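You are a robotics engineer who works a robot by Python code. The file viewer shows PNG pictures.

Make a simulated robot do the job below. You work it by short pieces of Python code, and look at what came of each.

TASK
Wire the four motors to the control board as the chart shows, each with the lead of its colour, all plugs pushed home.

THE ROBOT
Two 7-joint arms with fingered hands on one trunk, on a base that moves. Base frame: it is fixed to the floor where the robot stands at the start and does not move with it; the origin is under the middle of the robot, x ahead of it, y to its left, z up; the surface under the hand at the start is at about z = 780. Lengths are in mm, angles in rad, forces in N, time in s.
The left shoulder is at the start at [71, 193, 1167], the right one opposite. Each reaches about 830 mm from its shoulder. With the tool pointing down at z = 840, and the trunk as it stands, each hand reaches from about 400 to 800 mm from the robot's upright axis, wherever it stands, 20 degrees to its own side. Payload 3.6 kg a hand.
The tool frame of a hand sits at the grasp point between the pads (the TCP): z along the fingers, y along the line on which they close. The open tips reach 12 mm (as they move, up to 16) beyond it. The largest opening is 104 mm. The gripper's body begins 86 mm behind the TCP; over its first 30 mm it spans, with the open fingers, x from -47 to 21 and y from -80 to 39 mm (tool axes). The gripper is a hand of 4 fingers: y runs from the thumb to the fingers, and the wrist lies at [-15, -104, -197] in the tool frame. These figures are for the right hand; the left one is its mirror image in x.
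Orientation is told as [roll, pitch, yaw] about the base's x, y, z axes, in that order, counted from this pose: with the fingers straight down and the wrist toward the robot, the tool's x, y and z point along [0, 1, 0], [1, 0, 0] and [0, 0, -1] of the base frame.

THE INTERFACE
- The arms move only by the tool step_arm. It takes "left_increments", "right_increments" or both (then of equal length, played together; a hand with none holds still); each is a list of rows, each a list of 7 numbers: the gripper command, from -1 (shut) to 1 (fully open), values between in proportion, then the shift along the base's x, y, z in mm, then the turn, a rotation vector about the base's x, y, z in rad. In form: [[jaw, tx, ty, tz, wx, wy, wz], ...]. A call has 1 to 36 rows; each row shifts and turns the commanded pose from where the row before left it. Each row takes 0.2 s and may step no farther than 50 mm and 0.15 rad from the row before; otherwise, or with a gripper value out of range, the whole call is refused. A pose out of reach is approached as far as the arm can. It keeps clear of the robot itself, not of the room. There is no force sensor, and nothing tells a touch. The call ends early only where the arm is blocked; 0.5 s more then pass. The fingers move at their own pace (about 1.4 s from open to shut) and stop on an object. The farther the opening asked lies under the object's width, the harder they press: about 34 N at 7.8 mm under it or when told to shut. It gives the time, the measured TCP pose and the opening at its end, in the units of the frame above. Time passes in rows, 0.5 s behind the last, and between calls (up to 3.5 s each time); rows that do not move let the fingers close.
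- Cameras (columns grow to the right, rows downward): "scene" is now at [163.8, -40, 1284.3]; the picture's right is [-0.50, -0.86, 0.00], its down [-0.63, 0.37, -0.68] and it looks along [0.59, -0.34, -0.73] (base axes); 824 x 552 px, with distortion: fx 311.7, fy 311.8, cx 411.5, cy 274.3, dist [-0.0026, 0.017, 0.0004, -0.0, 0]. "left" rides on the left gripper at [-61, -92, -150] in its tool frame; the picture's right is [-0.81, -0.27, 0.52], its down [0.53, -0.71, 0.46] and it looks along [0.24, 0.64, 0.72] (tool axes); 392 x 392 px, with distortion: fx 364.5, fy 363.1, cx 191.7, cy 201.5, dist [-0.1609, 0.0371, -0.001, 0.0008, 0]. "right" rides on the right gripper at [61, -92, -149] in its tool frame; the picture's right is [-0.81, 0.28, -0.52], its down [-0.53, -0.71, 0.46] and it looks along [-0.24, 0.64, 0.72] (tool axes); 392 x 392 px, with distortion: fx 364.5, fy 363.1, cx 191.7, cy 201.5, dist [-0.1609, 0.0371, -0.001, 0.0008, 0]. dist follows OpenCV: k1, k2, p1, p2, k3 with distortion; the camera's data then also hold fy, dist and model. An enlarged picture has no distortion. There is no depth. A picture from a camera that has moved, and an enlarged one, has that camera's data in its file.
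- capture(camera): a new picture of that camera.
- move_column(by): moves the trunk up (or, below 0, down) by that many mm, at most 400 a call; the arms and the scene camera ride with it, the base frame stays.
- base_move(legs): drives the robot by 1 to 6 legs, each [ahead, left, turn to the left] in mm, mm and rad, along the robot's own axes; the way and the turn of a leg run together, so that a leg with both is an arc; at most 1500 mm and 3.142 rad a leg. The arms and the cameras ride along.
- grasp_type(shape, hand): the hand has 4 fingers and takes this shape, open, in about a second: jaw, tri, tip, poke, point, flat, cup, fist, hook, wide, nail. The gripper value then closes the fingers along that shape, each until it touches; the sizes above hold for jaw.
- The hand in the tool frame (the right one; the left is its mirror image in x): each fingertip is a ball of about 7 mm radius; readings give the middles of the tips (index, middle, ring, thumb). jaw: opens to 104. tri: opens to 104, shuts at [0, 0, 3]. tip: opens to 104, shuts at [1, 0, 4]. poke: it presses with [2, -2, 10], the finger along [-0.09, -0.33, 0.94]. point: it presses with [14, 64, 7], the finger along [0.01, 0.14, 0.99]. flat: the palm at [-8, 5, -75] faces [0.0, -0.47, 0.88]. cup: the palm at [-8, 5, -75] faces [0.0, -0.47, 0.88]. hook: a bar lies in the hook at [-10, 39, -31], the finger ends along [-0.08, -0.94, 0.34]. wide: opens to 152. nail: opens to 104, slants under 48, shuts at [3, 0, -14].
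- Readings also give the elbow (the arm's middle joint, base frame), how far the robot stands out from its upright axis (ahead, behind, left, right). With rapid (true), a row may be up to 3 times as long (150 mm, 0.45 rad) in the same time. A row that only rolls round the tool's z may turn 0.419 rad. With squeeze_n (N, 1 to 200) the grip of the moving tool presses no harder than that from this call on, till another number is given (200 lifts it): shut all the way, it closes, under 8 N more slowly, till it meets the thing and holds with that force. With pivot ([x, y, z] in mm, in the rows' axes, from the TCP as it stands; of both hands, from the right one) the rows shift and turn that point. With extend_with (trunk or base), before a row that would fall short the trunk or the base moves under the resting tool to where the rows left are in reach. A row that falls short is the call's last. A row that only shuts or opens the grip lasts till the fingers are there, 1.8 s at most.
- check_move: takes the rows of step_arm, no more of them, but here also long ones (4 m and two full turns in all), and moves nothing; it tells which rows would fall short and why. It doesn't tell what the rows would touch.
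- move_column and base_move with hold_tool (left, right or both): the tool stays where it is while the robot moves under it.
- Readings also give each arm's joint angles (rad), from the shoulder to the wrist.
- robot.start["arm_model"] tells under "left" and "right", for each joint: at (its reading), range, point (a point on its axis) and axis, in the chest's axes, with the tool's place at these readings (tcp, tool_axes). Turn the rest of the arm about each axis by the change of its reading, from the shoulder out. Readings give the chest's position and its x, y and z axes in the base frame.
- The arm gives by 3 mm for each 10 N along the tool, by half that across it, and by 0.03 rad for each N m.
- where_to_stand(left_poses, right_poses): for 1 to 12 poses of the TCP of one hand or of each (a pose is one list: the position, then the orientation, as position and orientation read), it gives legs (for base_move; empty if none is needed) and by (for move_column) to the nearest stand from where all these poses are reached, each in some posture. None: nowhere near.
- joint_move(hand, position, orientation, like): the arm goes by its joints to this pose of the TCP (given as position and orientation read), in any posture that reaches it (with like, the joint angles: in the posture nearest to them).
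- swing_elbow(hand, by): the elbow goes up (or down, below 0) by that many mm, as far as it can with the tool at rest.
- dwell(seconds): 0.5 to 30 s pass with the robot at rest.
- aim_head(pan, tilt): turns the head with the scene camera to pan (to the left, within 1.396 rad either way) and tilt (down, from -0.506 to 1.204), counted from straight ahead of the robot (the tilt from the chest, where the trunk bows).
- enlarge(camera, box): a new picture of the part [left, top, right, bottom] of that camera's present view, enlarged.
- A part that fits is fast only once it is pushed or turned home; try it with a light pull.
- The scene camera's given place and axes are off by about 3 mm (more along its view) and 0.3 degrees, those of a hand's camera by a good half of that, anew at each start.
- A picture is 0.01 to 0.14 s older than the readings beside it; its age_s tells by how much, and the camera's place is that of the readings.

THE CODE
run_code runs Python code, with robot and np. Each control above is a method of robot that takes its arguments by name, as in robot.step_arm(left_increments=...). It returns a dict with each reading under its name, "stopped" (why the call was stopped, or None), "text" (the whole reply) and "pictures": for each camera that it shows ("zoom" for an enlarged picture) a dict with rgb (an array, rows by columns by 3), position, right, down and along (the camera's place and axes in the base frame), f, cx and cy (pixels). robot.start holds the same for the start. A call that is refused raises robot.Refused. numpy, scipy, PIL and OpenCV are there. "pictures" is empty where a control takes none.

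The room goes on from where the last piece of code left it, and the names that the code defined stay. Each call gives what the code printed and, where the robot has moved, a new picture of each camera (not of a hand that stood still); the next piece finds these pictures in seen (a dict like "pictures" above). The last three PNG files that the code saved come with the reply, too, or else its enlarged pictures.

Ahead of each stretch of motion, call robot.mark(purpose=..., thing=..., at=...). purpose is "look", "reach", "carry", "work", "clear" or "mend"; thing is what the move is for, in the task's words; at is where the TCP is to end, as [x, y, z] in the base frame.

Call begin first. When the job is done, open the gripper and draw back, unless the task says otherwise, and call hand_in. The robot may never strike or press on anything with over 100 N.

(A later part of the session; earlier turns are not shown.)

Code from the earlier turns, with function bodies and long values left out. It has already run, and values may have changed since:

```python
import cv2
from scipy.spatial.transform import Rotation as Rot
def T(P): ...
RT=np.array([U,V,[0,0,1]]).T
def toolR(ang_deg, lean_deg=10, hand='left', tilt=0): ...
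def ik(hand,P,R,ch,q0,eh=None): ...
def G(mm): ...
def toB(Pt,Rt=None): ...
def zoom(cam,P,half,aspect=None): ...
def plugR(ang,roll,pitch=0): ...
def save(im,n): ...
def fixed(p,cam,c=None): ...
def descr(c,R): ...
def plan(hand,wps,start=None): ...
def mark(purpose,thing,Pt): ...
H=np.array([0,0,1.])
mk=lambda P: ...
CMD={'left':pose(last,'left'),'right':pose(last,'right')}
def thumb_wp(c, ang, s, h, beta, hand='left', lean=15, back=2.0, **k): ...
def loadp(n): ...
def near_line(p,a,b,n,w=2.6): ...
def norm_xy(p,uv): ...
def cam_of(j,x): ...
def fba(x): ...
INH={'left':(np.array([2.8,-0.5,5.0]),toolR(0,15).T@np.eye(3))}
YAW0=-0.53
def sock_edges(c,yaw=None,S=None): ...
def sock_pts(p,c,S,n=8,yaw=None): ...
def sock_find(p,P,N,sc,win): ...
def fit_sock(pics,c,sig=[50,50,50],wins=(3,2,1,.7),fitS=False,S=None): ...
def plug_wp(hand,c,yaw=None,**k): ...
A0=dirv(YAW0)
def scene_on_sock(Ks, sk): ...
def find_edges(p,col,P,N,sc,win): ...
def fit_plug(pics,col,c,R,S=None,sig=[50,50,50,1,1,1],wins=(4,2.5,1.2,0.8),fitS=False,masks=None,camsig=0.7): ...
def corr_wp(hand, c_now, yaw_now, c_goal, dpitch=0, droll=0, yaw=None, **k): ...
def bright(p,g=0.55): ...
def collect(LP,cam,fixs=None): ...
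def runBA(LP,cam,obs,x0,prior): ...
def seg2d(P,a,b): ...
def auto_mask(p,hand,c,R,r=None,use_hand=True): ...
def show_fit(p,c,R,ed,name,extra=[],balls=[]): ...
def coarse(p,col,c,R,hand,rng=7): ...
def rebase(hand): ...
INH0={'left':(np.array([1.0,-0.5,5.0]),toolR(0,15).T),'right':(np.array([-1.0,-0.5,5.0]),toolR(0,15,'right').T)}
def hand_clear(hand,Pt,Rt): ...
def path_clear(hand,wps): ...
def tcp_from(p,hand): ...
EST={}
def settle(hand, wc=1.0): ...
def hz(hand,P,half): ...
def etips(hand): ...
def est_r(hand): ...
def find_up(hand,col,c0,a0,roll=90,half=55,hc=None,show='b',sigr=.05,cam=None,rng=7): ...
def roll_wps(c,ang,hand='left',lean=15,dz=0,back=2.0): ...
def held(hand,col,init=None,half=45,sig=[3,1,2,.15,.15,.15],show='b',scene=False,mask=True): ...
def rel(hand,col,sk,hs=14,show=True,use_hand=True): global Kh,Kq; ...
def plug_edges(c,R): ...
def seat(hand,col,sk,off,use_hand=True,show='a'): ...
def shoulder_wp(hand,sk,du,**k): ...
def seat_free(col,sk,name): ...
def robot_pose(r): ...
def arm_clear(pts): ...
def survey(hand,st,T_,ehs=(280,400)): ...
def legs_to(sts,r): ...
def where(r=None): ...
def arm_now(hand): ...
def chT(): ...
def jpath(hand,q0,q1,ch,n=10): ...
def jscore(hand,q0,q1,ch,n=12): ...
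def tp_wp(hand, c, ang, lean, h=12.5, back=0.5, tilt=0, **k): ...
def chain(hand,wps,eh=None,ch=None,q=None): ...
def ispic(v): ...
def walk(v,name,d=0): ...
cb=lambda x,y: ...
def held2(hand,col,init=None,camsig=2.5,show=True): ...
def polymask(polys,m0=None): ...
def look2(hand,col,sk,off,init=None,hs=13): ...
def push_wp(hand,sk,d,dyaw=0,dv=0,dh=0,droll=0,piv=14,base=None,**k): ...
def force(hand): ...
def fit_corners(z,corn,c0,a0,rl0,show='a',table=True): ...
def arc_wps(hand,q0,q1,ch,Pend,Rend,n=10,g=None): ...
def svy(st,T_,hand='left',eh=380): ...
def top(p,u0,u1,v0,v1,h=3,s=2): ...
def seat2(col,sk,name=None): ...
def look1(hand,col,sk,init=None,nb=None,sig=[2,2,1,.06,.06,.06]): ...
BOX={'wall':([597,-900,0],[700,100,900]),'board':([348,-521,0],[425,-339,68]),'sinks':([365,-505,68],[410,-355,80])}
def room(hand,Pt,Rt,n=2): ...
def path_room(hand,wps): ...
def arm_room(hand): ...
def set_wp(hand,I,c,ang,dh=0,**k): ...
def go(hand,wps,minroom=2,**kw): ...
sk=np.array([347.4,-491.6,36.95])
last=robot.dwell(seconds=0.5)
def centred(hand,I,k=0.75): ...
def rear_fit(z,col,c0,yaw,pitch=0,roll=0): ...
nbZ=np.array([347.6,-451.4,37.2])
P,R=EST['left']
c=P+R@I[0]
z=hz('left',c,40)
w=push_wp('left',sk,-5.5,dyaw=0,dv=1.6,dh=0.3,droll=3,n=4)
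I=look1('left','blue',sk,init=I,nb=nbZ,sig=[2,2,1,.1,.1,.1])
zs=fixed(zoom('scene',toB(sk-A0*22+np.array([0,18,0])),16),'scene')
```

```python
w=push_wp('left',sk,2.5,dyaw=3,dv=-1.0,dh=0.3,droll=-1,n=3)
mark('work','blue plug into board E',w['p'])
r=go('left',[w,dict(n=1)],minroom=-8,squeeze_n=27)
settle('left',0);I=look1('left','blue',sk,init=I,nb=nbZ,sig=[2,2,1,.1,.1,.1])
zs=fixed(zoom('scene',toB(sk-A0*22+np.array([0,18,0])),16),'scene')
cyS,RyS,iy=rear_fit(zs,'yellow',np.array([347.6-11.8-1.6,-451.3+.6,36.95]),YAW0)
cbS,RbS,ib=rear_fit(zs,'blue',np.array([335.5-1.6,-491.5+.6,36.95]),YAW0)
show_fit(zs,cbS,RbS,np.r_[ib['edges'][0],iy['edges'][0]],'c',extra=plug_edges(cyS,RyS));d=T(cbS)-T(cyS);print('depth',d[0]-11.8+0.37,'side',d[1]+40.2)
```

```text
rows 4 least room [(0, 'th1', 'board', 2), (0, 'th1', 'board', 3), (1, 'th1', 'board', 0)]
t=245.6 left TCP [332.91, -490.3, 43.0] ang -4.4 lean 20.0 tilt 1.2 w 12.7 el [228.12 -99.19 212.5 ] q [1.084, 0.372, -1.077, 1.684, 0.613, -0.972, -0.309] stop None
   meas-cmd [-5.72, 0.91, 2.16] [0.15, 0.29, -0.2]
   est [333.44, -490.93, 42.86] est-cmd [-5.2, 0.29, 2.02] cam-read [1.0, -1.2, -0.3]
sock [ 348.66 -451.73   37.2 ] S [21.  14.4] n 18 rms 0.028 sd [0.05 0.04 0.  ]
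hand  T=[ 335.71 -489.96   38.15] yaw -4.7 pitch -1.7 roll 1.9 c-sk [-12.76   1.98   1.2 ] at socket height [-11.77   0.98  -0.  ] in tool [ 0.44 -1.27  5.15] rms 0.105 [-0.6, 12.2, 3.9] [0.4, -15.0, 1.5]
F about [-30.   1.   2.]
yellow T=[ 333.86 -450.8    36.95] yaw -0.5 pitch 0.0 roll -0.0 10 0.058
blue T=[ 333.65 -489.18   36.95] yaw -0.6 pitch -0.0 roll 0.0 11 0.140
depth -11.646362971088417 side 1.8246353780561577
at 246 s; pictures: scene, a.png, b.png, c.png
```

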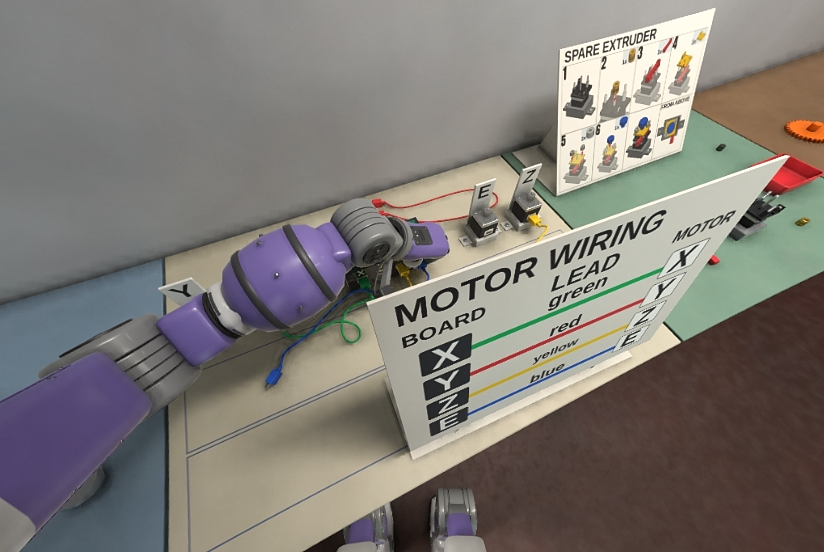

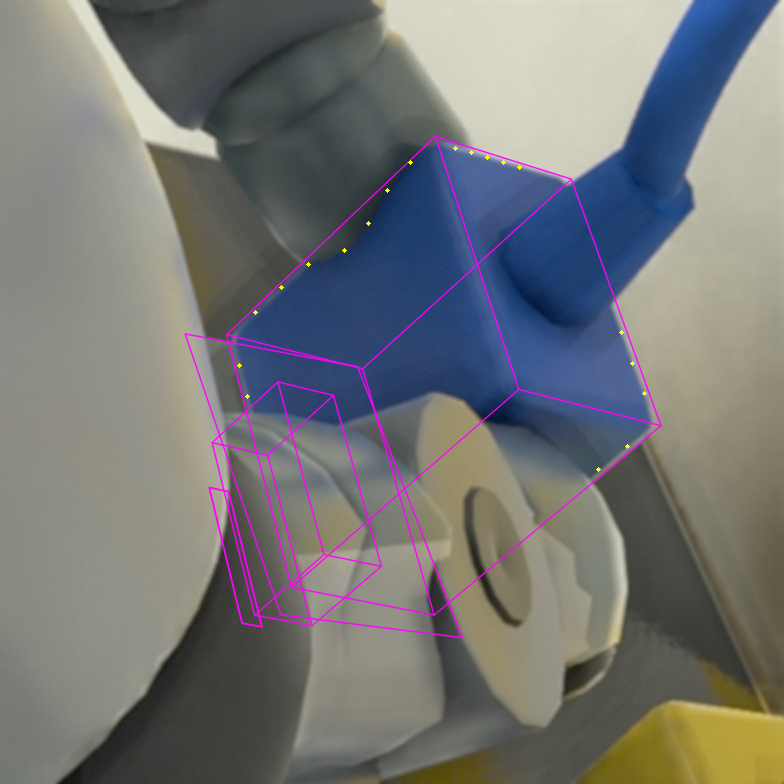

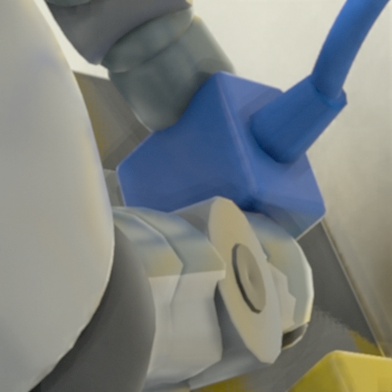

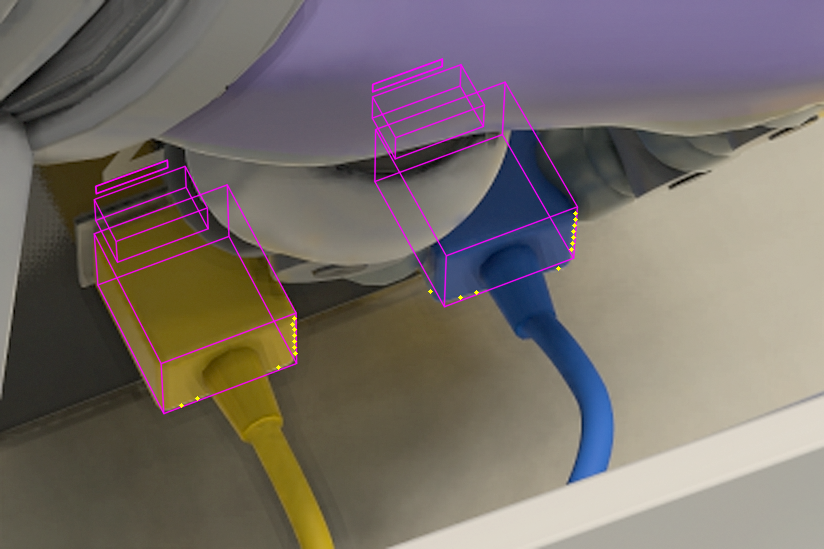

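```python
w=push_wp('left',sk,-8.5,dyaw=1,dv=-0.3,dh=0.3,n=4)
mark('work','light pull on blue plug in board E',w['p'])
r=go('left',[w,dict(n=1)],minroom=-8,squeeze_n=27)
settle('left',0);I=look1('left','blue',sk,init=I,nb=nbZ,sig=[2,2,1,.1,.1,.1])
zs=fixed(zoom('scene',toB(sk-A0*22+np.array([0,18,0])),16),'scene')
cyS,RyS,iy=rear_fit(zs,'yellow',np.array([347.6-11.8-1.6,-451.3+.6,36.95]),YAW0)
cbS,RbS,ib=rear_fit(zs,'blue',np.array([335.5-1.6,-491.5+.6,36.95]),YAW0)
show_fit(zs,cbS,RbS,np.r_[ib['edges'][0],iy['edges'][0]],'c',extra=plug_edges(cyS,RyS));d=T(cbS)-T(cyS);print('depth',d[0]-11.8+0.37,'side',d[1]+40.2)
```

```text
rows 5 least room [(3, 'th1', 'board', 0), (5, 'th1', 'board', 1), (7, 'th1', 'board', 2)]
t=246.7 left TCP [331.15, -490.85, 42.1] ang -3.2 lean 20.4 tilt 1.4 w 12.2 el [222.38 -97.76 209.  ] q [1.068, 0.368, -1.073, 1.703, 0.571, -0.984, -0.276] stop None
   meas-cmd [1.02, 0.49, 0.96] [-0.06, -0.16, -0.04]
   est [331.12, -490.98, 42.66] est-cmd [0.99, 0.37, 1.52] cam-read [-0.1, -0.3, 1.1]
sock [ 348.22 -451.69   37.2 ] S [21.  14.4] n 18 rms 0.044 sd [0.05 0.04 0.  ]
hand  T=[ 335.31 -489.89   38.26] yaw -4.8 pitch -1.2 roll 1.9 c-sk [-12.71   1.99   1.31] at socket height [-11.56   0.91  -0.  ] in tool [ 2.34 -1.47  5.52] rms 0.107 [-0.6, 12.2, 3.9] [0.9, -14.9, 2.1]
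F about [8. 2. 7.]
yellow T=[ 333.74 -450.85   36.95] yaw -0.5 pitch 0.0 roll -0.0 10 0.050
blue T=[ 333.72 -489.28   36.95] yaw -0.6 pitch -0.0 roll 0.0 11 0.138
depth -11.443916588659812 side 1.7713190041926765
at 247 s; pictures: scene, a.png, b.png, c.png
```

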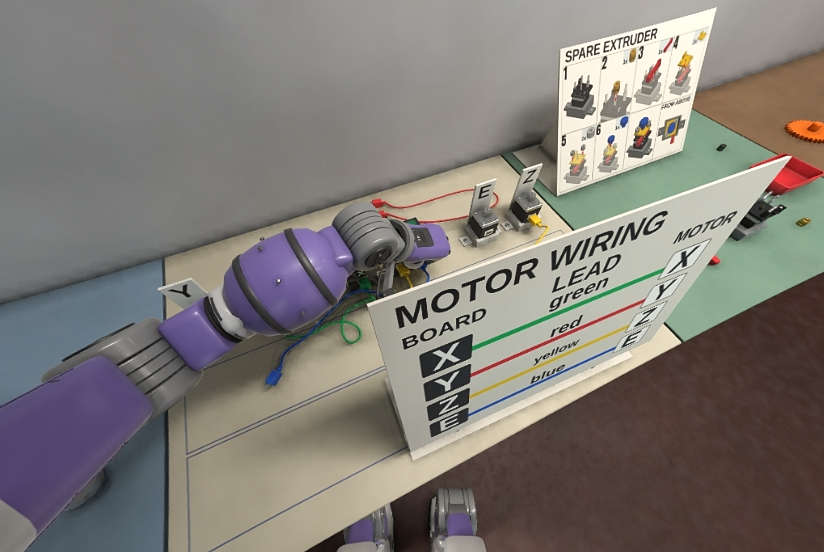

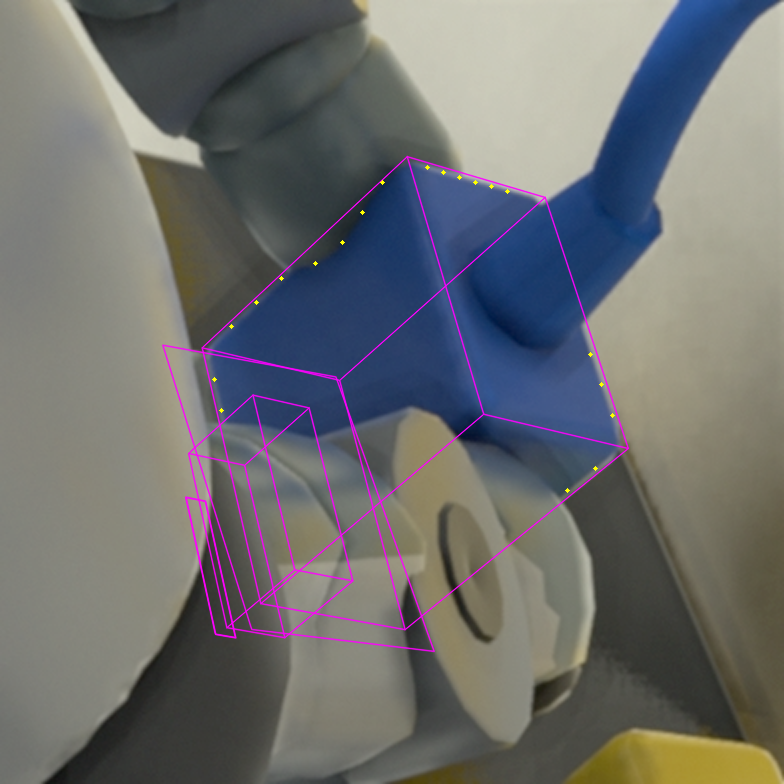

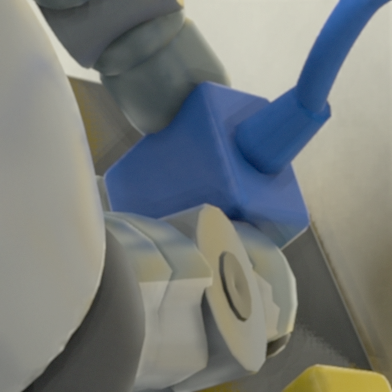

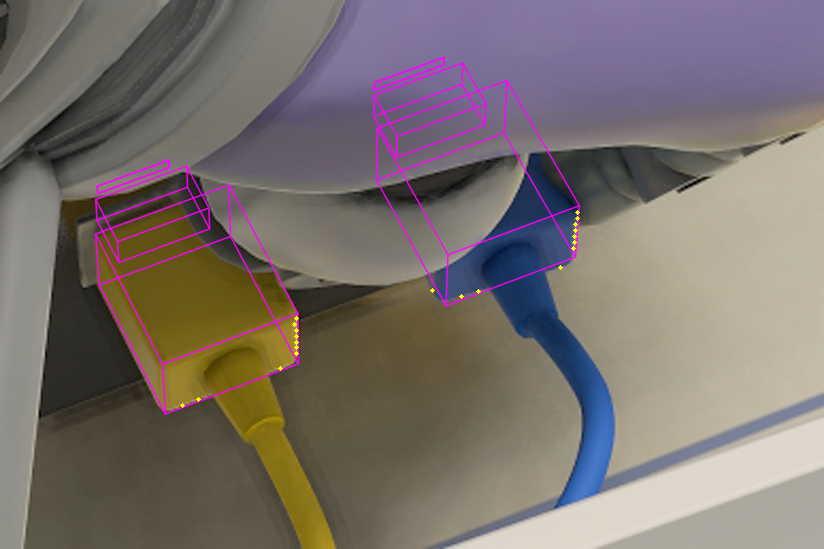

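```python
zs=fixed(zoom('scene',toB(np.array([243,-170,8.])),16),'scene');save(bright(zs,.6),'a')
p=robot.capture(camera='scene')['pictures']['scene'];save(top(fixed(p,'scene') if False else p,150,420,-520,-60),'b')
```

```text
at 247 s; pictures: a.png, b.png
```

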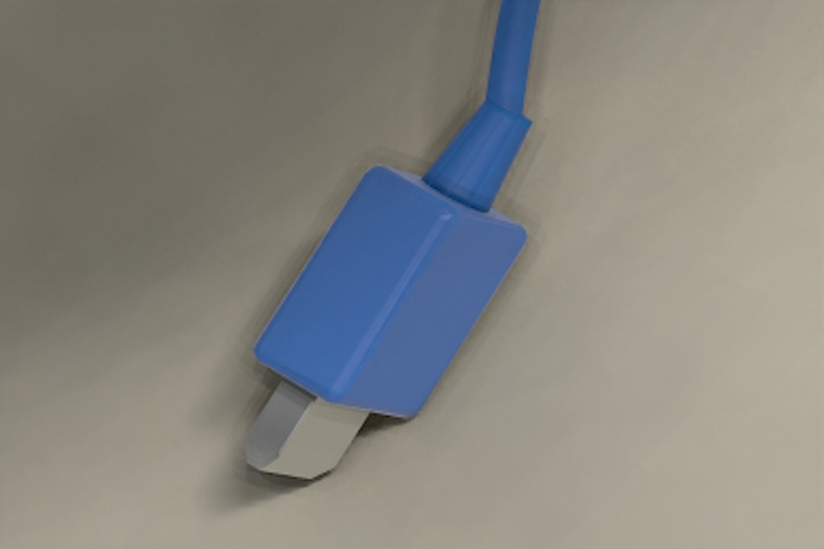

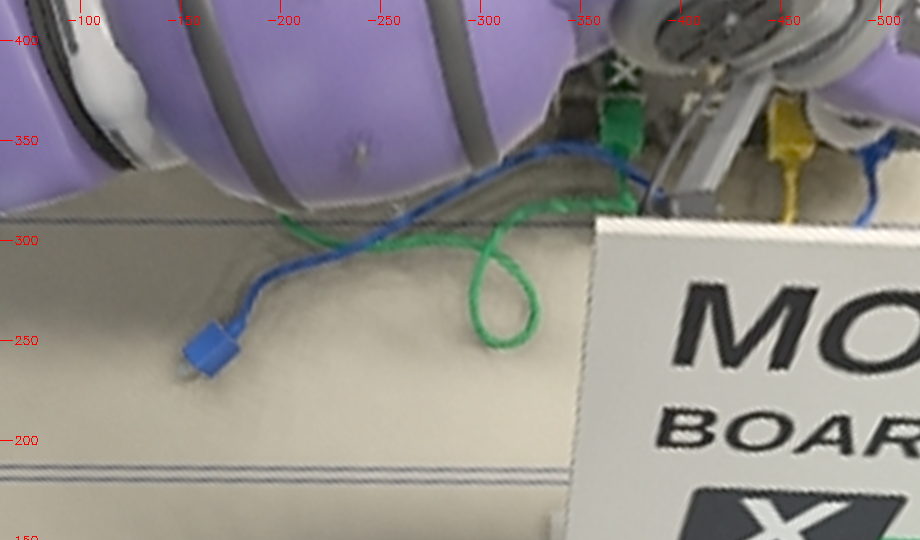

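```python
corn=[((-1,1,1),np.array([0,0]))]
cN,aN=find_up('left','blue',np.array([241,-167,0.]),130,roll=90,half=16,cam='scene',sigr=.15,show='a')
cN=cN+np.array([1.6,-0.6,0]);print(cN,aN)
wN=[thumb_wp(cN,aN,3.3,42,25,'left',g=G(17))]+roll_wps(cN,aN,'left')
mid=[dict(p=np.array([300,-470,90.]),R=toolR(10,18,'left',0)),dict(p=np.array([290,-350,120.]),R=toolR(60,15,'left',10)),dict(p=np.array([260,-230,90.]),R=toolR(110,15,'left',20))]
q=chain('left',mid+wN,eh=None)
print(robot.check_move(left_increments=plan('left',[dict(m,n=3) for m in mid]+wN,CMD['left'])[:36])['text'])
```

```text
plug scene T=[ 241.09 -170.45    9.8 ] yaw 133.5 pitch -0.6 roll 92.6 33 0.173 [0.08 0.08]
[ 242.69 -171.05    0.  ] 133.52755803058415
[ 300. -470.   90.] e 0.0 [ 1.02  0.34 -1.01  1.95  0.38 -1.32  0.04] el [214. -98. 201.] wr [ 236. -375.  282.] arm 117 cam 53
[ 290. -350.  120.] e 0.0 [ 1.04  0.4  -0.98  2.17  0.27 -2.01  0.79] el [222. -84. 209.] wr [ 212. -347.  330.] arm 82 wrist 23
[ 260. -230.   90.] e 0.0 [ 1.28  0.79 -1.28  2.23  0.87 -2.01  1.89] el [260.  13. 292.] wr [ 243. -275.  308.] arm 133 wrist 73
[ 254. -164.   38.] e 0.0 [ 1.1   1.03 -1.22  2.18  0.94 -1.77  2.1 ] el [221.  82. 303.] wr [ 270. -199.  258.] arm 209 wrist 149
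[ 254. -164.   27.] e 0.0 [ 1.09  1.02 -1.23  2.15  0.91 -1.75  2.1 ] el [220.  81. 299.] wr [ 270. -199.  247.] arm 211 wrist 151
[ 254. -164.   19.] e 0.0 [ 1.08  1.01 -1.24  2.14  0.9  -1.74  2.09] el [219.  80. 296.] wr [ 270. -199.  239.] arm 212 wrist 153
[ 250. -168.   19.] e 0.0 [ 1.08  1.   -1.24  2.15  0.89 -1.75  2.11] el [219.  77. 293.] wr [ 266. -203.  239.] arm 207 wrist 147
[ 246. -172.   19.] e 0.0 [ 1.07  0.99 -1.25  2.15  0.89 -1.76  2.12] el [220.  75. 291.] wr [ 262. -207.  239.] arm 202 wrist 142
[ 244. -174.   17.] e 0.0 [ 1.07  0.98 -1.25  2.15  0.88 -1.76  2.13] el [220.  73. 289.] wr [ 260. -209.  238.] arm 198 wrist 139
[ 241. -176.   16.] e 0.0 [ 1.07  0.94 -1.28  2.17  0.82 -1.83  2.19] el [222.  63. 281.] wr [ 246. -222.  235.] arm 181 wrist 121
[ 240. -178.   15.] e 0.0 [ 1.08  0.87 -1.34  2.18  0.72 -1.95  2.27] el [226.  45. 268.] wr [ 226. -241.  229.] arm 154 wrist 95
[ 239. -179.   12.] e 0.0 [ 1.2   0.8  -1.54  2.17  0.7  -2.01  2.42] el [244.  21. 273.] wr [ 206. -260.  218.] arm 130 wrist 70
[ 238. -179.    9.] e 0.0 [ 1.41  0.7  -1.83  2.13  0.78 -2.01  2.63] el [273. -16. 294.] wr [ 188. -277.  203.] arm 108 wrist 49
[ 238. -179.    6.] e 0.0 [ 1.4   0.7  -1.83  2.13  0.78 -2.    2.63] el [273. -17. 292.] wr [ 188. -277.  200.] arm 109 wrist 49
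every row is in reach
left fingertips at the last pose, as now bent (base frame): [[611.0, -80.0, 781.0], [604.0, -95.0, 845.0], [595.0, -84.0, 856.0], [589.0, -96.0, 784.0]]
at 247 s; pictures: scene, a.png
```

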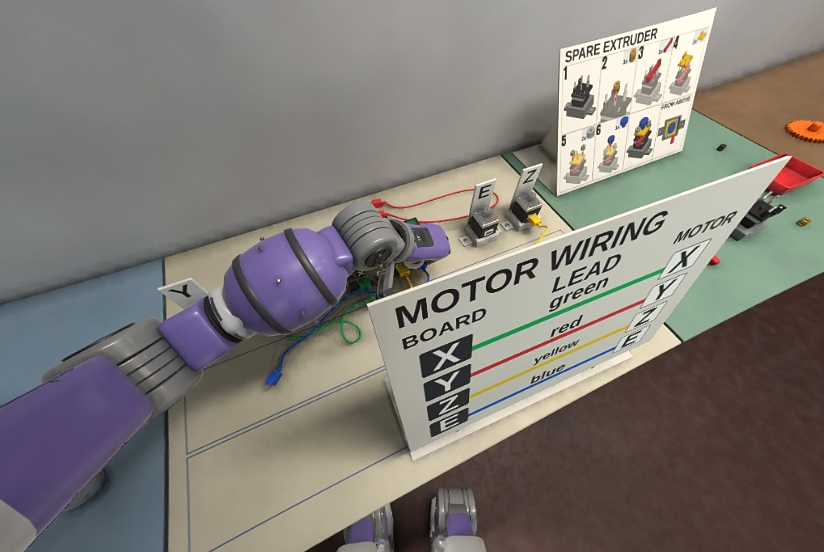

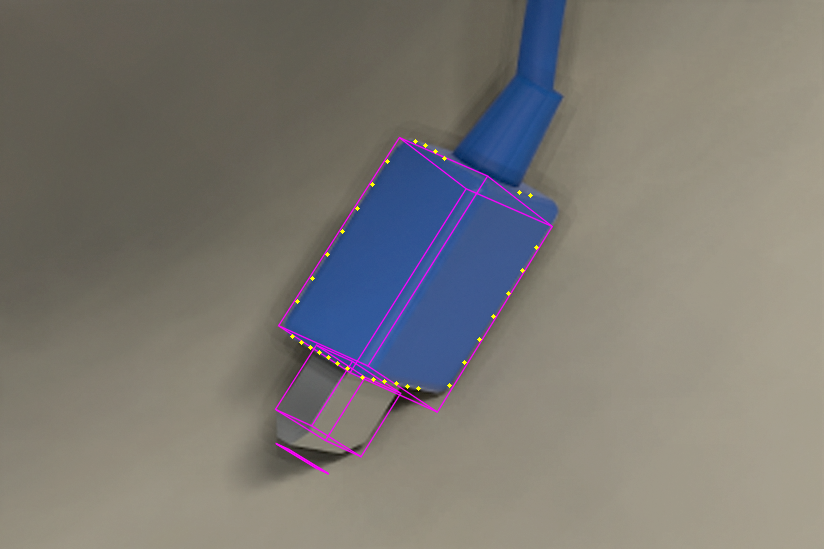

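```python
zs=fixed(zoom('scene',toB(np.array([241,-167,9.8])),16),'scene')
corn=[((-1,1,1),np.array([403,136])),((-1,1,-1),np.array([480,183])),((1,1,1),np.array([278,325])),((1,1,-1),np.array([362,378])),((-1,-1,-1),np.array([559,203])),((1,-1,-1),np.array([441,394]))]
c,R_=fit_corners(zs,corn,[241,-170,10],133,90,show=None,table=True)
c,R_,S,inf=fit_plug([zs],'blue',c,R_,sig=[5,5,.01,.1,.1,.1],wins=(1.2,.7,.5),masks=[auto_mask(zs,'left',c,R_,None,False)]);print(descr(c,R_),inf['n'],inf['rms'])
show_fit(zs,c,R_,inf['edges'][0],'a');cN3,RN3=c,R_
print(BOX)
```

```text
T=[ 241.19 -171.48   11.46] yaw 128.6 pitch 8.9 roll 91.3 rms px 4.0
T=[ 240.86 -171.43   11.46] yaw 128.0 pitch 10.1 roll 91.9 34 0.12404031143475486
{'wall': ([597, -900, 0], [700, 100, 900]), 'board': ([348, -521, 0], [425, -339, 68]), 'sinks': ([365, -505, 68], [410, -355, 80]), 'plateY': ([388, -120.4, 0], [397, -74.4, 142]), 'motorY': ([347, -119.4, 0], [392, -75.4, 68]), 'gearY': ([360, -105.4, 68], [378, -89.4, 88]), 'baseY': ([343, -124.4, 0], [397, -70.4, 21]), 'plateX': ([388, -229, 0], [397, -183, 142]), 'motorX': ([347, -228, 0], [392, -184, 68]), 'gearX': ([360, -214, 68], [378, -198, 88]), 'baseX': ([343, -233, 0], [397, -179, 21]), 'plateE': ([388, -679, 0], [397, -633, 142]), 'motorE': ([347, -678, 0], [392, -634, 68]), 'gearE': ([360, -664, 68], [378, -648, 88]), 'baseE': ([343, -683, 0], [397, -629, 21]), 'plateZ': ([388, -788, 0], [397, -742, 142]), 'motorZ': ([347, -787, 0], [392, -743, 68]), 'gearZ': ([360, -773, 68], [378, -757, 88]), 'baseZ': ([343, -792, 0], [397, -738, 21])}
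at 247 s; pictures: a.png
```

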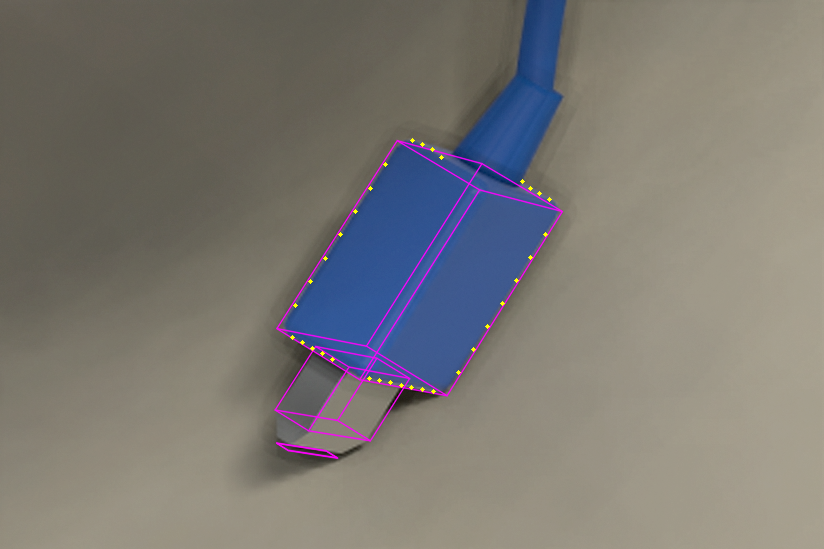

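```python
cN=np.array([242.5,-172.0,0]);aN=128.
wN=[thumb_wp(cN,aN,3.3,44,25,'left',g=G(17))]+roll_wps(cN,aN,'left')
def dense(hand,wps,q=None,ch=None,eh=None,every=1):
    ch=chT() if ch is None else ch;q=np.array(last[hand+'_joint angles']) if q is None else q
    P,R=CMD[hand];o=[]
    for i,w in enumerate(plan(hand,wps,CMD[hand])):
        P=P+np.array(w[1:4]);R=Rot.from_rotvec(w[4:]).as_matrix()@R
        q,e,pts=ik(hand,T(P),RT.T@R,ch,q,eh);hc=hand_clear(hand,T(P),RT.T@R)
        if i%every==0: print(i,np.round(T(P)),'e %.1f'%e,q,'arm %.0f'%arm_clear(pts),hc[0],round(hc[1]),room(hand,T(P),RT.T@R,1))
rel=[dict(d=A0*1.2,g=G(24),n=1),dict(n=2),dict(d=np.array([-9,0,24.]),n=2)]
mid=[dict(p=np.array([312,-440,85.]),R=toolR(5,16,'left',3),n=2),dict(p=np.array([300,-300,90.]),R=toolR(45,12,'left',12),n=6),dict(p=np.array([270,-200,75.]),R=toolR(100,13,'left',22),n=8,g=G(17))]
dense('left',rel+mid+[dict(wN[0],n=4)])
print(robot.check_move(left_increments=plan('left',rel+mid+[dict(wN[0],n=4)],CMD['left']))['text'])
```

```text
0 [ 331. -491.   41.] e 0.0 [ 1.07  0.37 -1.07  1.7   0.57 -0.98 -0.28] arm 166 cam 112 [(8, 'th1', 'board')]
1 [ 331. -491.   41.] e 0.0 [ 1.07  0.37 -1.07  1.7   0.57 -0.98 -0.28] arm 166 cam 112 [(8, 'th1', 'board')]
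2 [ 331. -491.   41.] e 0.0 [ 1.07  0.37 -1.07  1.7   0.57 -0.98 -0.28] arm 166 cam 112 [(8, 'th1', 'board')]
3 [ 327. -491.   53.] e 0.0 [ 1.08  0.37 -1.07  1.74  0.57 -1.02 -0.26] arm 161 cam 104 [(13, 'th1', 'board')]
4 [ 322. -491.   65.] e 0.0 [ 1.09  0.37 -1.06  1.78  0.57 -1.06 -0.24] arm 156 cam 97 [(18, 'th1', 'board')]
5 [ 317. -466.   75.] e 0.0 [ 1.07  0.41 -1.03  1.87  0.56 -1.17 -0.15] arm 149 cam 85 [(29, 'th1', 'board')]
6 [ 312. -440.   85.] e 0.0 [ 1.06  0.45 -1.01  1.95  0.57 -1.28 -0.06] arm 143 cam 74 [(40, 'ix1', 'board')]
7 [ 310. -417.   86.] e 0.0 [ 1.03  0.48 -0.98  2.02  0.52 -1.35  0.05] arm 135 cam 65 [(40, 'ix1', 'board')]
8 [ 308. -393.   87.] e 0.0 [ 1.    0.51 -0.95  2.07  0.48 -1.43  0.15] arm 129 cam 59 [(39, 'ix1', 'board')]
9 [ 306. -370.   88.] e 0.0 [ 0.96  0.54 -0.93  2.12  0.45 -1.51  0.25] arm 125 cam 55 [(39, 'ix1', 'board')]
10 [ 304. -347.   88.] e 0.0 [ 0.93  0.56 -0.9   2.17  0.43 -1.58  0.34] arm 124 cam 53 [(38, 'ix1', 'board')]
11 [ 302. -323.   89.] e 0.0 [ 0.9   0.59 -0.86  2.21  0.41 -1.66  0.43] arm 126 cam 54 [(38, 'ix1', 'board')]
12 [ 300. -300.   90.] e 0.0 [ 0.87  0.62 -0.83  2.24  0.41 -1.72  0.51] arm 130 cam 57 [(42, 'ix1', 'board')]
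13 [ 296. -288.   88.] e 0.0 [ 0.85  0.62 -0.8   2.25  0.39 -1.79  0.6 ] arm 130 cam 60 [(49, 'ix1', 'board')]
14 [ 292. -275.   86.] e 0.0 [ 0.82  0.61 -0.78  2.26  0.37 -1.85  0.68] arm 132 cam 64 [(56, 'ix2', 'board')]
15 [ 289. -262.   84.] e 0.0 [ 0.79  0.61 -0.75  2.26  0.36 -1.91  0.76] arm 134 cam 70 [(57, 'ix1', 'motorX')]
16 [ 285. -250.   83.] e 0.0 [ 0.77  0.61 -0.71  2.27  0.36 -1.96  0.84] arm 138 cam 77 [(47, 'ix1', 'motorX')]
17 [ 281. -237.   81.] e 0.0 [ 0.75  0.62 -0.7   2.27  0.37 -2.01  0.94] arm 144 wrist 84 [(42, 'ix1', 'motorX')]
18 [ 278. -225.   79.] e 0.0 [ 0.82  0.71 -0.77  2.27  0.48 -2.01  1.14] arm 150 wrist 90 [(38, 'ix2', 'motorX')]
19 [ 274. -212.   77.] e 0.0 [ 0.86  0.77 -0.83  2.27  0.56 -2.01  1.3 ] arm 157 wrist 98 [(36, 'ix2', 'motorX')]
20 [ 270. -200.   75.] e 0.0 [ 0.88  0.82 -0.86  2.26  0.64 -2.01  1.44] arm 166 wrist 106 [(36, 'ix2', 'motorX')]
21 [ 266. -192.   66.] e 0.0 [ 0.85  0.83 -0.84  2.25  0.66 -2.01  1.54] arm 174 wrist 115 [(33, 'ix2', 'motorX')]
22 [ 262. -183.   57.] e 0.0 [ 0.81  0.84 -0.81  2.23  0.67 -2.01  1.63] arm 184 wrist 124 [(34, 'ix2', 'motorX')]
23 [ 258. -175.   49.] e 0.0 [ 0.76  0.85 -0.77  2.21  0.69 -2.    1.72] arm 193 wrist 134 [(37, 'ix3', 'motorX')]
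24 [ 254. -166.   40.] e 0.0 [ 0.71  0.86 -0.74  2.19  0.71 -2.    1.8 ] arm 204 wrist 144 [(37, 'ix3', 'motorY')]
every row is in reach
left fingertips at the last pose, as now bent (base frame): [[626.0, -71.0, 810.0], [642.0, -70.0, 874.0], [637.0, -56.0, 884.0], [606.0, -82.0, 824.0]]
at 247 s; pictures: scene
```

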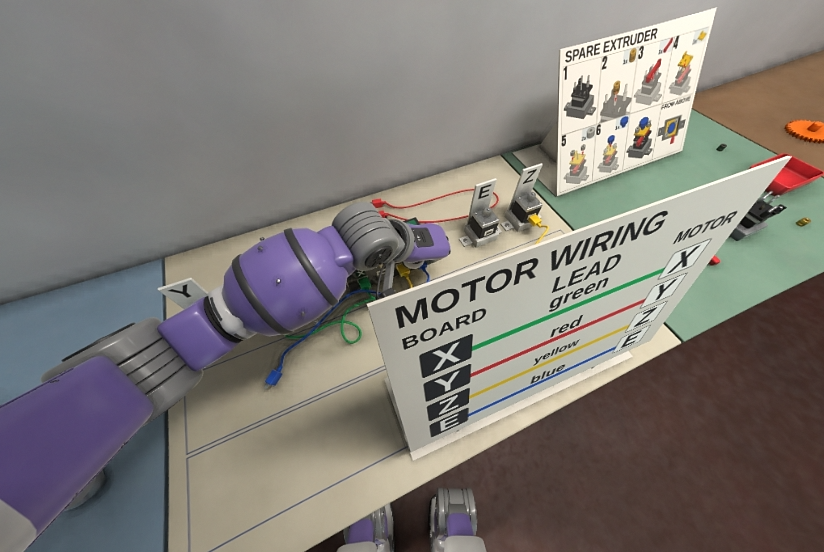

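```python
mark('clear','blue plug in board E',T(CMD['left'][0])+np.array([-8,0,24.]))
r=go('left',rel,minroom=-5)
mark('reach','blue lead, other plug',wN[0]['p'])
mid=[dict(p=np.array([317,-466,76.]),R=toolR(1,18,'left',2),n=1),dict(p=np.array([312,-440,85.]),R=toolR(5,16,'left',3),n=1,g=G(17)),dict(p=np.array([300,-300,90.]),R=toolR(45,12,'left',12),n=6),dict(p=np.array([270,-200,75.]),R=toolR(100,13,'left',22),n=8)]
r=go('left',mid+[dict(wN[0],n=4)],squeeze_n=15)
settle('left',1);arm_room('left')
seat2('blue',np.array([345.7,-490.6,36.95]),'b')
z=hz('left',toB(cN+11.5*H),50);c=toB(cN+11.5*H);R_=RT@plugR(128,91,10);c=coarse(z,'blue',c,R_,'left',5)
for it in range(2): c,R_,S,inf=fit_plug([z],'blue',c,R_,sig=[20,20,.01,.05,.05,.1],wins=(2,1.2,.7),masks=[auto_mask(z,'left',c,R_,est_r('left'))])
print(descr(c,R_),inf['n'],inf['rms']);tp=etips('left');show_fit(z,c,R_,inf['edges'][0],'a',balls=[(tp[0],7),(tp[3],7.5)])
```

```text
rows 5 least room [(8, 'th1', 'board', 0), (8, 'th1', 'board', 1), (8, 'th1', 'board', 2)]
t=248.2 left TCP [321.85, -491.22, 64.7] ang -3.2 lean 20.4 tilt 1.4 w 25.6 el [226.11 -96.65 213.  ] q [1.084, 0.374, -1.061, 1.778, 0.574, -1.054, -0.244] stop None
   meas-cmd [-0.48, 0.14, -0.44] [-0.06, -0.16, -0.1]
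rows 20 least room [(30, 'th1', 'board', 0), (33, 'ix2', 'motorX', 16), (34, 'ix2', 'motorX', 17)]
t=252.6 left TCP [253.3, -164.84, 38.8] ang 121.6 lean 13.9 tilt -25.0 w 17.6 el [192.6  81.  269.5] q [0.871, 0.951, -0.941, 2.183, 0.813, -1.895, 1.913] stop None
   meas-cmd [-1.1, 1.41, -0.94] [0.27, 0.18, 0.08]
   est [253.87, -164.96, 39.12] est-cmd [-0.53, 1.29, -0.62] cam-read [0.6, 1.1, 0.0]
arm room [(107, 'fore', 'plateX'), (121, 'fore', 'plateY')] hand [(37, 'ix3', 'motorY')]
sock [ 345.9  -490.71   36.95] S [21.  14.4] n 18 rms 0.083 sd [0.04 0.05 0.  ]
blue T=[ 333.33 -489.52   36.95] yaw -1.1 pitch -0.8 roll 2.4 c-sk [-12.57   1.19   0.  ] 32 0.114
T=[ 241.02 -170.75   11.5 ] yaw 126.2 pitch 11.1 roll 89.2 20 0.11324739404025451
at 253 s; pictures: scene, left, b.png, a.png
```

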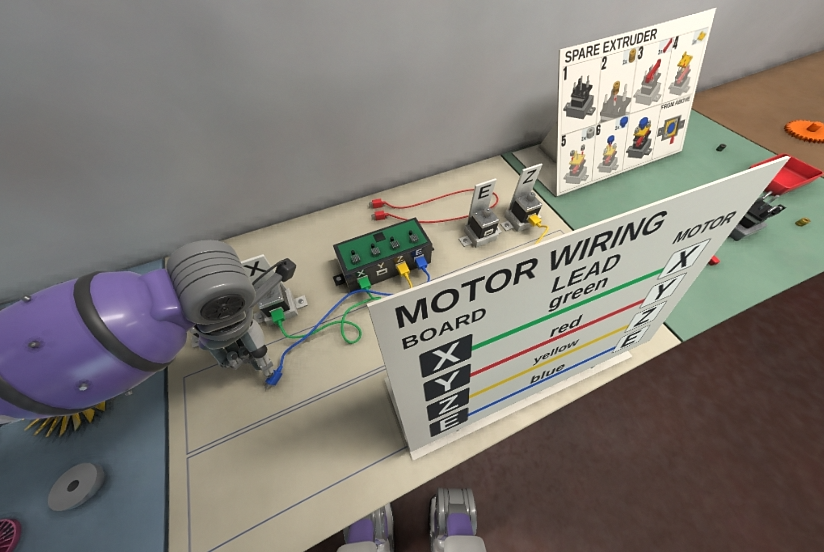

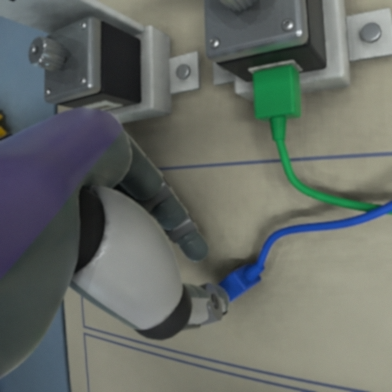

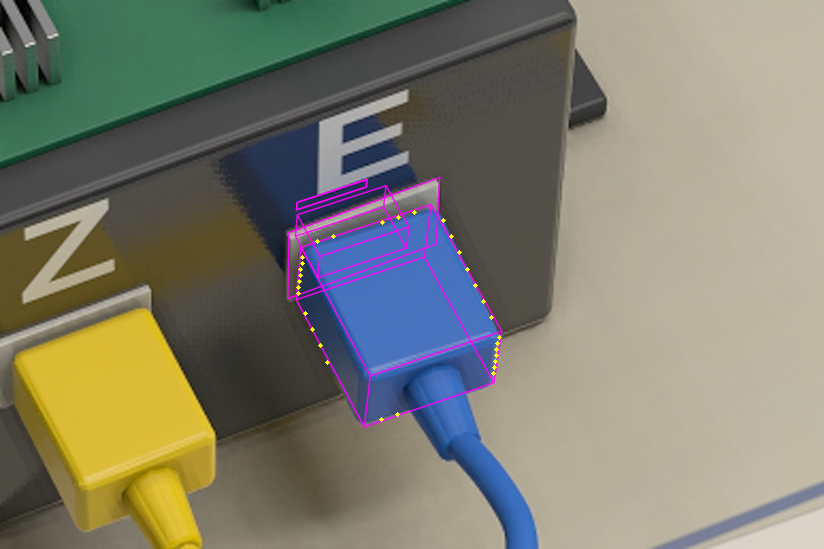

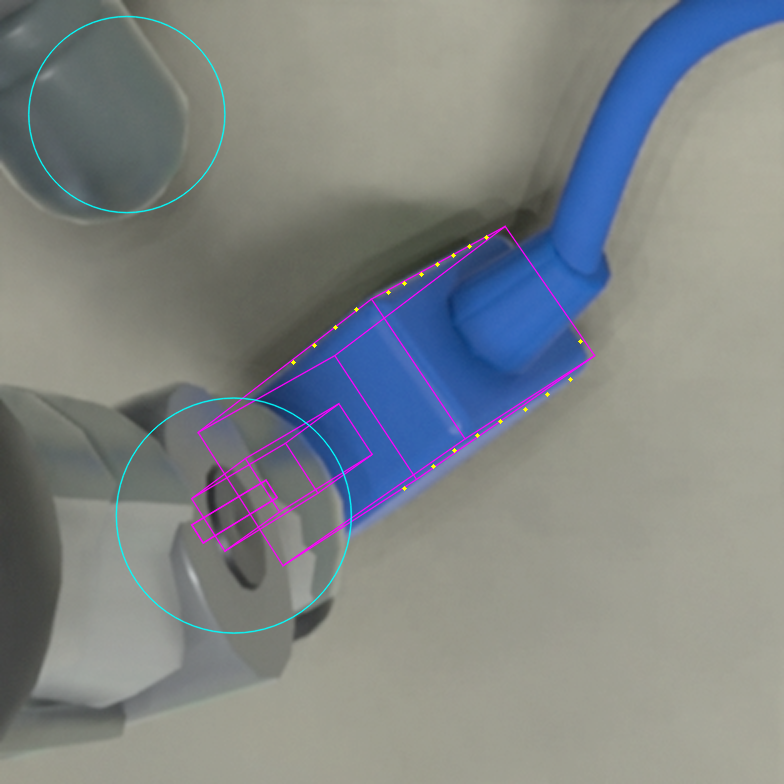

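```python
cN=np.array([241.3,-171.3,0]);aN=127.5
wr=roll_wps(cN,aN,'left',back=2.5)
mark('work','roll blue plug flat',wr[-1]['p'])
r=go('left',wr+[dict(n=1)],squeeze_n=15)
settle('left',0);arm_room('left')
INH['left']=held('left','blue',init=(np.array([2,-0.5,0.5]),INH0['left'][1]))
```

```text
rows 14 least room [(29, 'palm1', 'motorY', 2), (31, 'palm1', 'motorY', 1), (34, 'palm1', 'motorY', 0)]
t=255.5 left TCP [235.97, -182.23, 13.1] ang 127.6 lean 14.7 tilt -0.1 w 18.2 el [268.58 -11.77 292.4 ] q [1.386, 0.716, -1.827, 2.175, 0.696, -2.019, 2.545] stop None
   meas-cmd [-0.44, -3.01, 7.11] [-0.33, -0.11, 0.1]
   est [236.17, -181.68, 13.33] est-cmd [-0.24, -2.46, 7.34] cam-read [0.4, 1.1, 0.5]
arm room [(41, 'fore', 'chart'), (132, 'fore', 'plateY')] hand [(42, 'wrist', 'chart')]
held T=[ 232.87 -181.34   10.25] yaw 128.4 pitch 5.1 roll 0.3 in tool [ 1.42 -2.41  3.56] n 18 rms 0.086 sd [0.23 0.87 0.89] [1.34 1.99 1.07]
tips [0.3, 15.1, 4.2] [-0.3, -17.2, 3.3] [ 9.34 10.07]
at 256 s; pictures: scene, left, b.png
```

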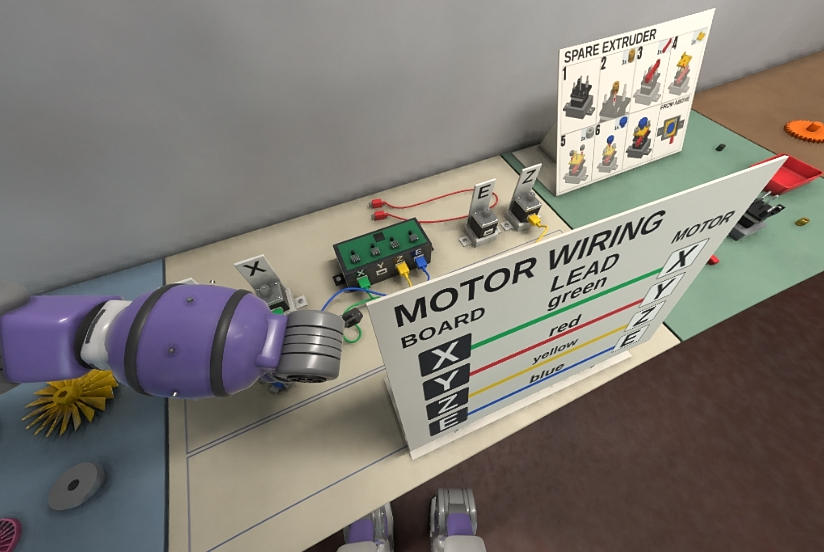

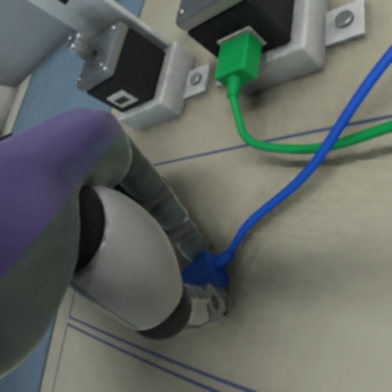

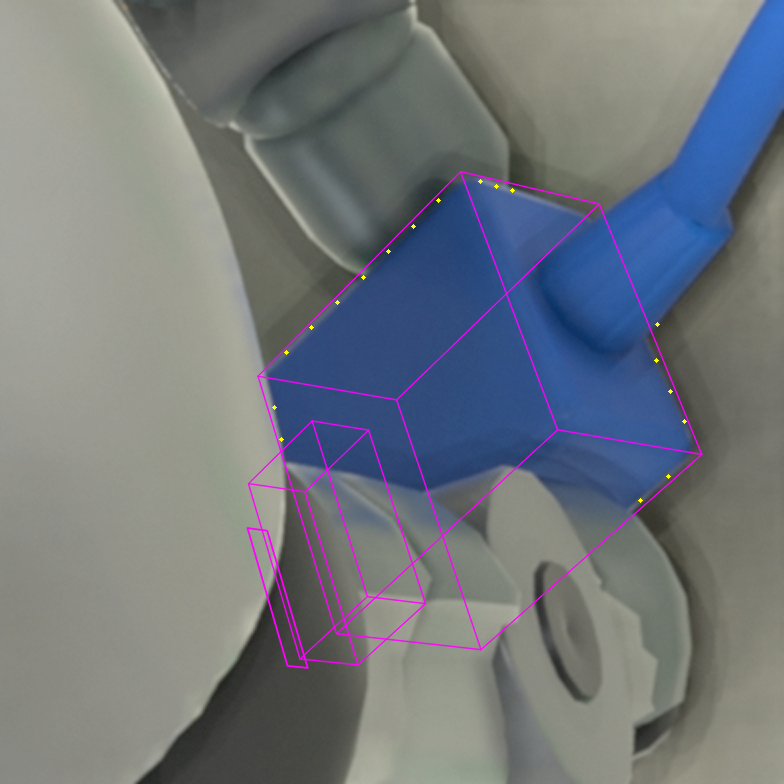

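```python
mark('reach','blue lead, other plug',T(CMD['left'][0])+4.5*H)
r=go('left',[dict(d=np.array([0,-0.8,4.5]),g=G(13),n=1),dict(n=2)],squeeze_n=18)
settle('left',0);INH['left']=held('left','blue')
skE=np.array([346.3,-656.0,36.95])
car=[dict(p=np.array([240,-182,35.]),R=toolR(125,14,'left',5),n=2),dict(p=np.array([265,-200,70.]),R=toolR(100,13,'left',20),n=4),dict(p=np.array([298,-290,88.]),R=toolR(45,13,'left',12),n=8),dict(p=np.array([308,-420,88.]),R=toolR(10,16,'left',4),n=6),dict(p=np.array([303,-560,75.]),R=toolR(0,18,'left',0),n=6),plug_wp('left',skE-A0*38+np.array([0,25,14]),n=4),plug_wp('left',skE-A0*34,n=3)]
dense('left',car+[plug_wp('left',skE-A0*3,n=2)],every=2)
print(robot.check_move(left_increments=plan('left',car+[plug_wp('left',skE-A0*3,n=2)],CMD['left']))['text'])
```

```text
rows 3 least room [(44, 'wrist', 'chart', 0), (44, 'wrist', 'chart', 1), (44, 'wrist', 'chart', 2)]
t=256.6 left TCP [237.0, -181.34, 12.2] ang 127.4 lean 14.8 tilt -0.2 w 17.2 el [268.55 -10.27 292.5 ] q [1.386, 0.714, -1.827, 2.173, 0.696, -2.021, 2.543] stop None
   meas-cmd [0.59, -1.32, 1.71] [-0.23, 0.04, -0.01]
   est [237.23, -181.07, 12.41] est-cmd [0.82, -1.06, 1.92] cam-read [0.4, 0.5, 0.4]
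held T=[ 234.77 -179.39    9.  ] yaw 127.6 pitch 2.2 roll 2.8 in tool [ 1.86 -0.92  4.02] n 21 rms 0.109 sd [0.25 0.94 0.98] [1.46 1.71 0.96]
tips [-0.8, 13.9, 3.0] [0.3, -13.8, 2.6] [9.29 9.99]
0 [ 238. -181.   23.] e 0.0 [ 1.41  0.75 -1.81  2.21  0.72 -1.99  2.5 ] arm 107 wrist 48 [(50, 'wrist', 'chart')]
2 [ 246. -186.   44.] e 0.0 [ 1.49  0.84 -1.78  2.28  0.76 -1.89  2.32] arm 123 wrist 63 [(56, 'ix2', 'motorX')]
4 [ 259. -196.   61.] e 0.0 [ 1.57  0.91 -1.76  2.29  0.83 -1.73  2.02] arm 145 wrist 85 [(42, 'ix2', 'motorX')]
6 [ 269. -211.   72.] e 0.0 [ 1.62  0.92 -1.75  2.28  0.84 -1.64  1.77] arm 150 wrist 90 [(38, 'ix2', 'motorX')]
8 [ 277. -234.   77.] e 0.0 [ 1.66  0.88 -1.78  2.29  0.77 -1.58  1.6 ] arm 139 wrist 79 [(43, 'ix1', 'motorX')]
10 [ 286. -256.   81.] e 0.0 [ 1.7   0.85 -1.81  2.28  0.72 -1.5   1.42] arm 132 cam 66 [(53, 'ix1', 'motorX')]
12 [ 294. -279.   86.] e 0.0 [ 1.73  0.83 -1.84  2.27  0.68 -1.4   1.23] arm 130 cam 58 [(54, 'ix2', 'board')]
14 [ 300. -312.   88.] e 0.0 [ 1.76  0.77 -1.85  2.23  0.65 -1.28  1.06] arm 126 cam 52 [(40, 'ix1', 'board')]
16 [ 303. -355.   88.] e 0.0 [ 1.77  0.69 -1.86  2.16  0.63 -1.16  0.92] arm 121 cam 50 [(41, 'ix1', 'board')]
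18 [ 306. -398.   88.] e 0.0 [ 1.79  0.61 -1.88  2.07  0.63 -1.02  0.77] arm 126 cam 57 [(42, 'ix1', 'board')]
20 [ 307. -443.   86.] e 0.0 [ 1.8   0.51 -1.88  1.96  0.65 -0.91  0.67] arm 134 cam 65 [(43, 'ix1', 'board')]
22 [ 305. -490.   82.] e 0.0 [ 1.78  0.38 -1.87  1.82  0.67 -0.86  0.62] arm 138 cam 69 [(44, 'ix1', 'board')]
24 [ 304. -537.   77.] e 0.0 [ 1.77  0.26 -1.87  1.67  0.7  -0.79  0.56] arm 143 cam 74 [(42, 'th1', 'board')]
26 [ 304. -578.   70.] e 0.0 [ 1.75  0.14 -1.87  1.51  0.74 -0.72  0.5 ] arm 149 cam 81 [(48, 'th1', 'board')]
28 [ 305. -614.   59.] e 0.0 [ 1.72  0.03 -1.87  1.33  0.78 -0.65  0.45] arm 146 cam 88 [(38, 'ix1', 'motorE')]
30 [ 307. -640.   50.] e 0.0 [ 1.7  -0.06 -1.87  1.17  0.85 -0.59  0.38] arm 137 cam 94 [(33, 'c2', 'gearE')]
32 [ 309. -656.   40.] e 0.0 [ 1.67 -0.13 -1.88  1.03  0.92 -0.54  0.3 ] arm 120 cam 100 [(24, 'c2', 'motorE')]
34 [ 340. -657.   40.] e 0.0 [ 1.67 -0.15 -1.87  0.9   1.1  -0.49  0.09] arm 116 cam 130 [(-1, 'th1', 'motorE')]
every row is in reach
left fingertips at the last pose, as now bent (base frame): [[663.0, -587.0, 817.0], [657.0, -567.0, 873.0], [672.0, -564.0, 886.0], [667.0, -559.0, 817.0]]
at 257 s; pictures: scene, b.png
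```

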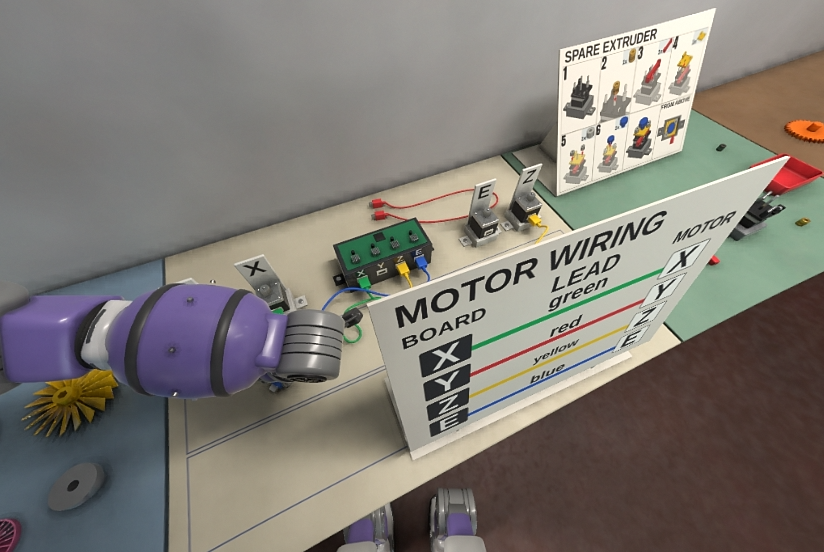

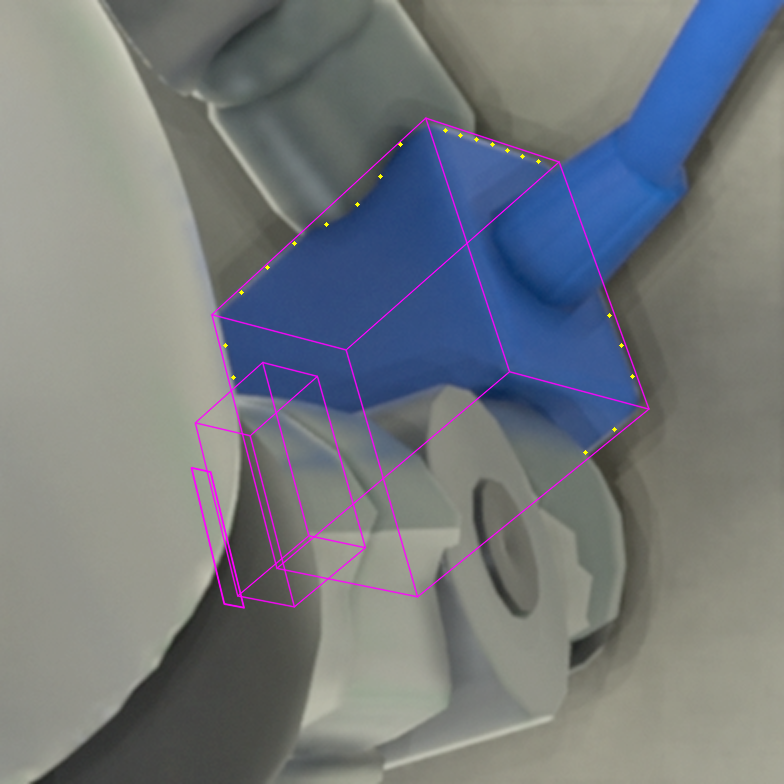

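```python
mark('carry','blue lead, plug to motor E',car[-1]['p'])
r=go('left',car[:4],squeeze_n=18)
settle('left',1);arm_room('left');INH['left']=held('left','blue')
```

```text
rows 20 least room [(38, 'ix2', 'motorX', 6), (38, 'ix2', 'motorX', 7), (39, 'ix2', 'motorX', 5)]
t=261.1 left TCP [309.7, -420.47, 88.8] ang 8.9 lean 15.9 tilt -4.2 w 18.3 el [318.22 -71.09 386.4 ] q [1.815, 0.564, -1.902, 2.014, 0.649, -0.929, 0.695] stop None
   meas-cmd [1.7, -0.47, 0.8] [0.17, 0.1, 0.09]
   est [308.96, -420.08, 88.64] est-cmd [0.96, -0.08, 0.64] cam-read [-0.5, 0.7, 0.3]
arm room [(72, 'fore', 'chart'), (153, 'fore', 'plateX')] hand [(42, 'ix1', 'board')]
held T=[ 312.22 -418.13   84.43] yaw 9.8 pitch 0.1 roll 5.6 in tool [ 2.24 -1.06  5.11] n 20 rms 0.081 sd [0.72 0.55 0.95] [1.97 1.66 1.01]
tips [0.7, 14.2, 3.2] [0.0, -14.7, 2.2] [84.75 87.58]
at 261 s; pictures: scene, left, b.png
```

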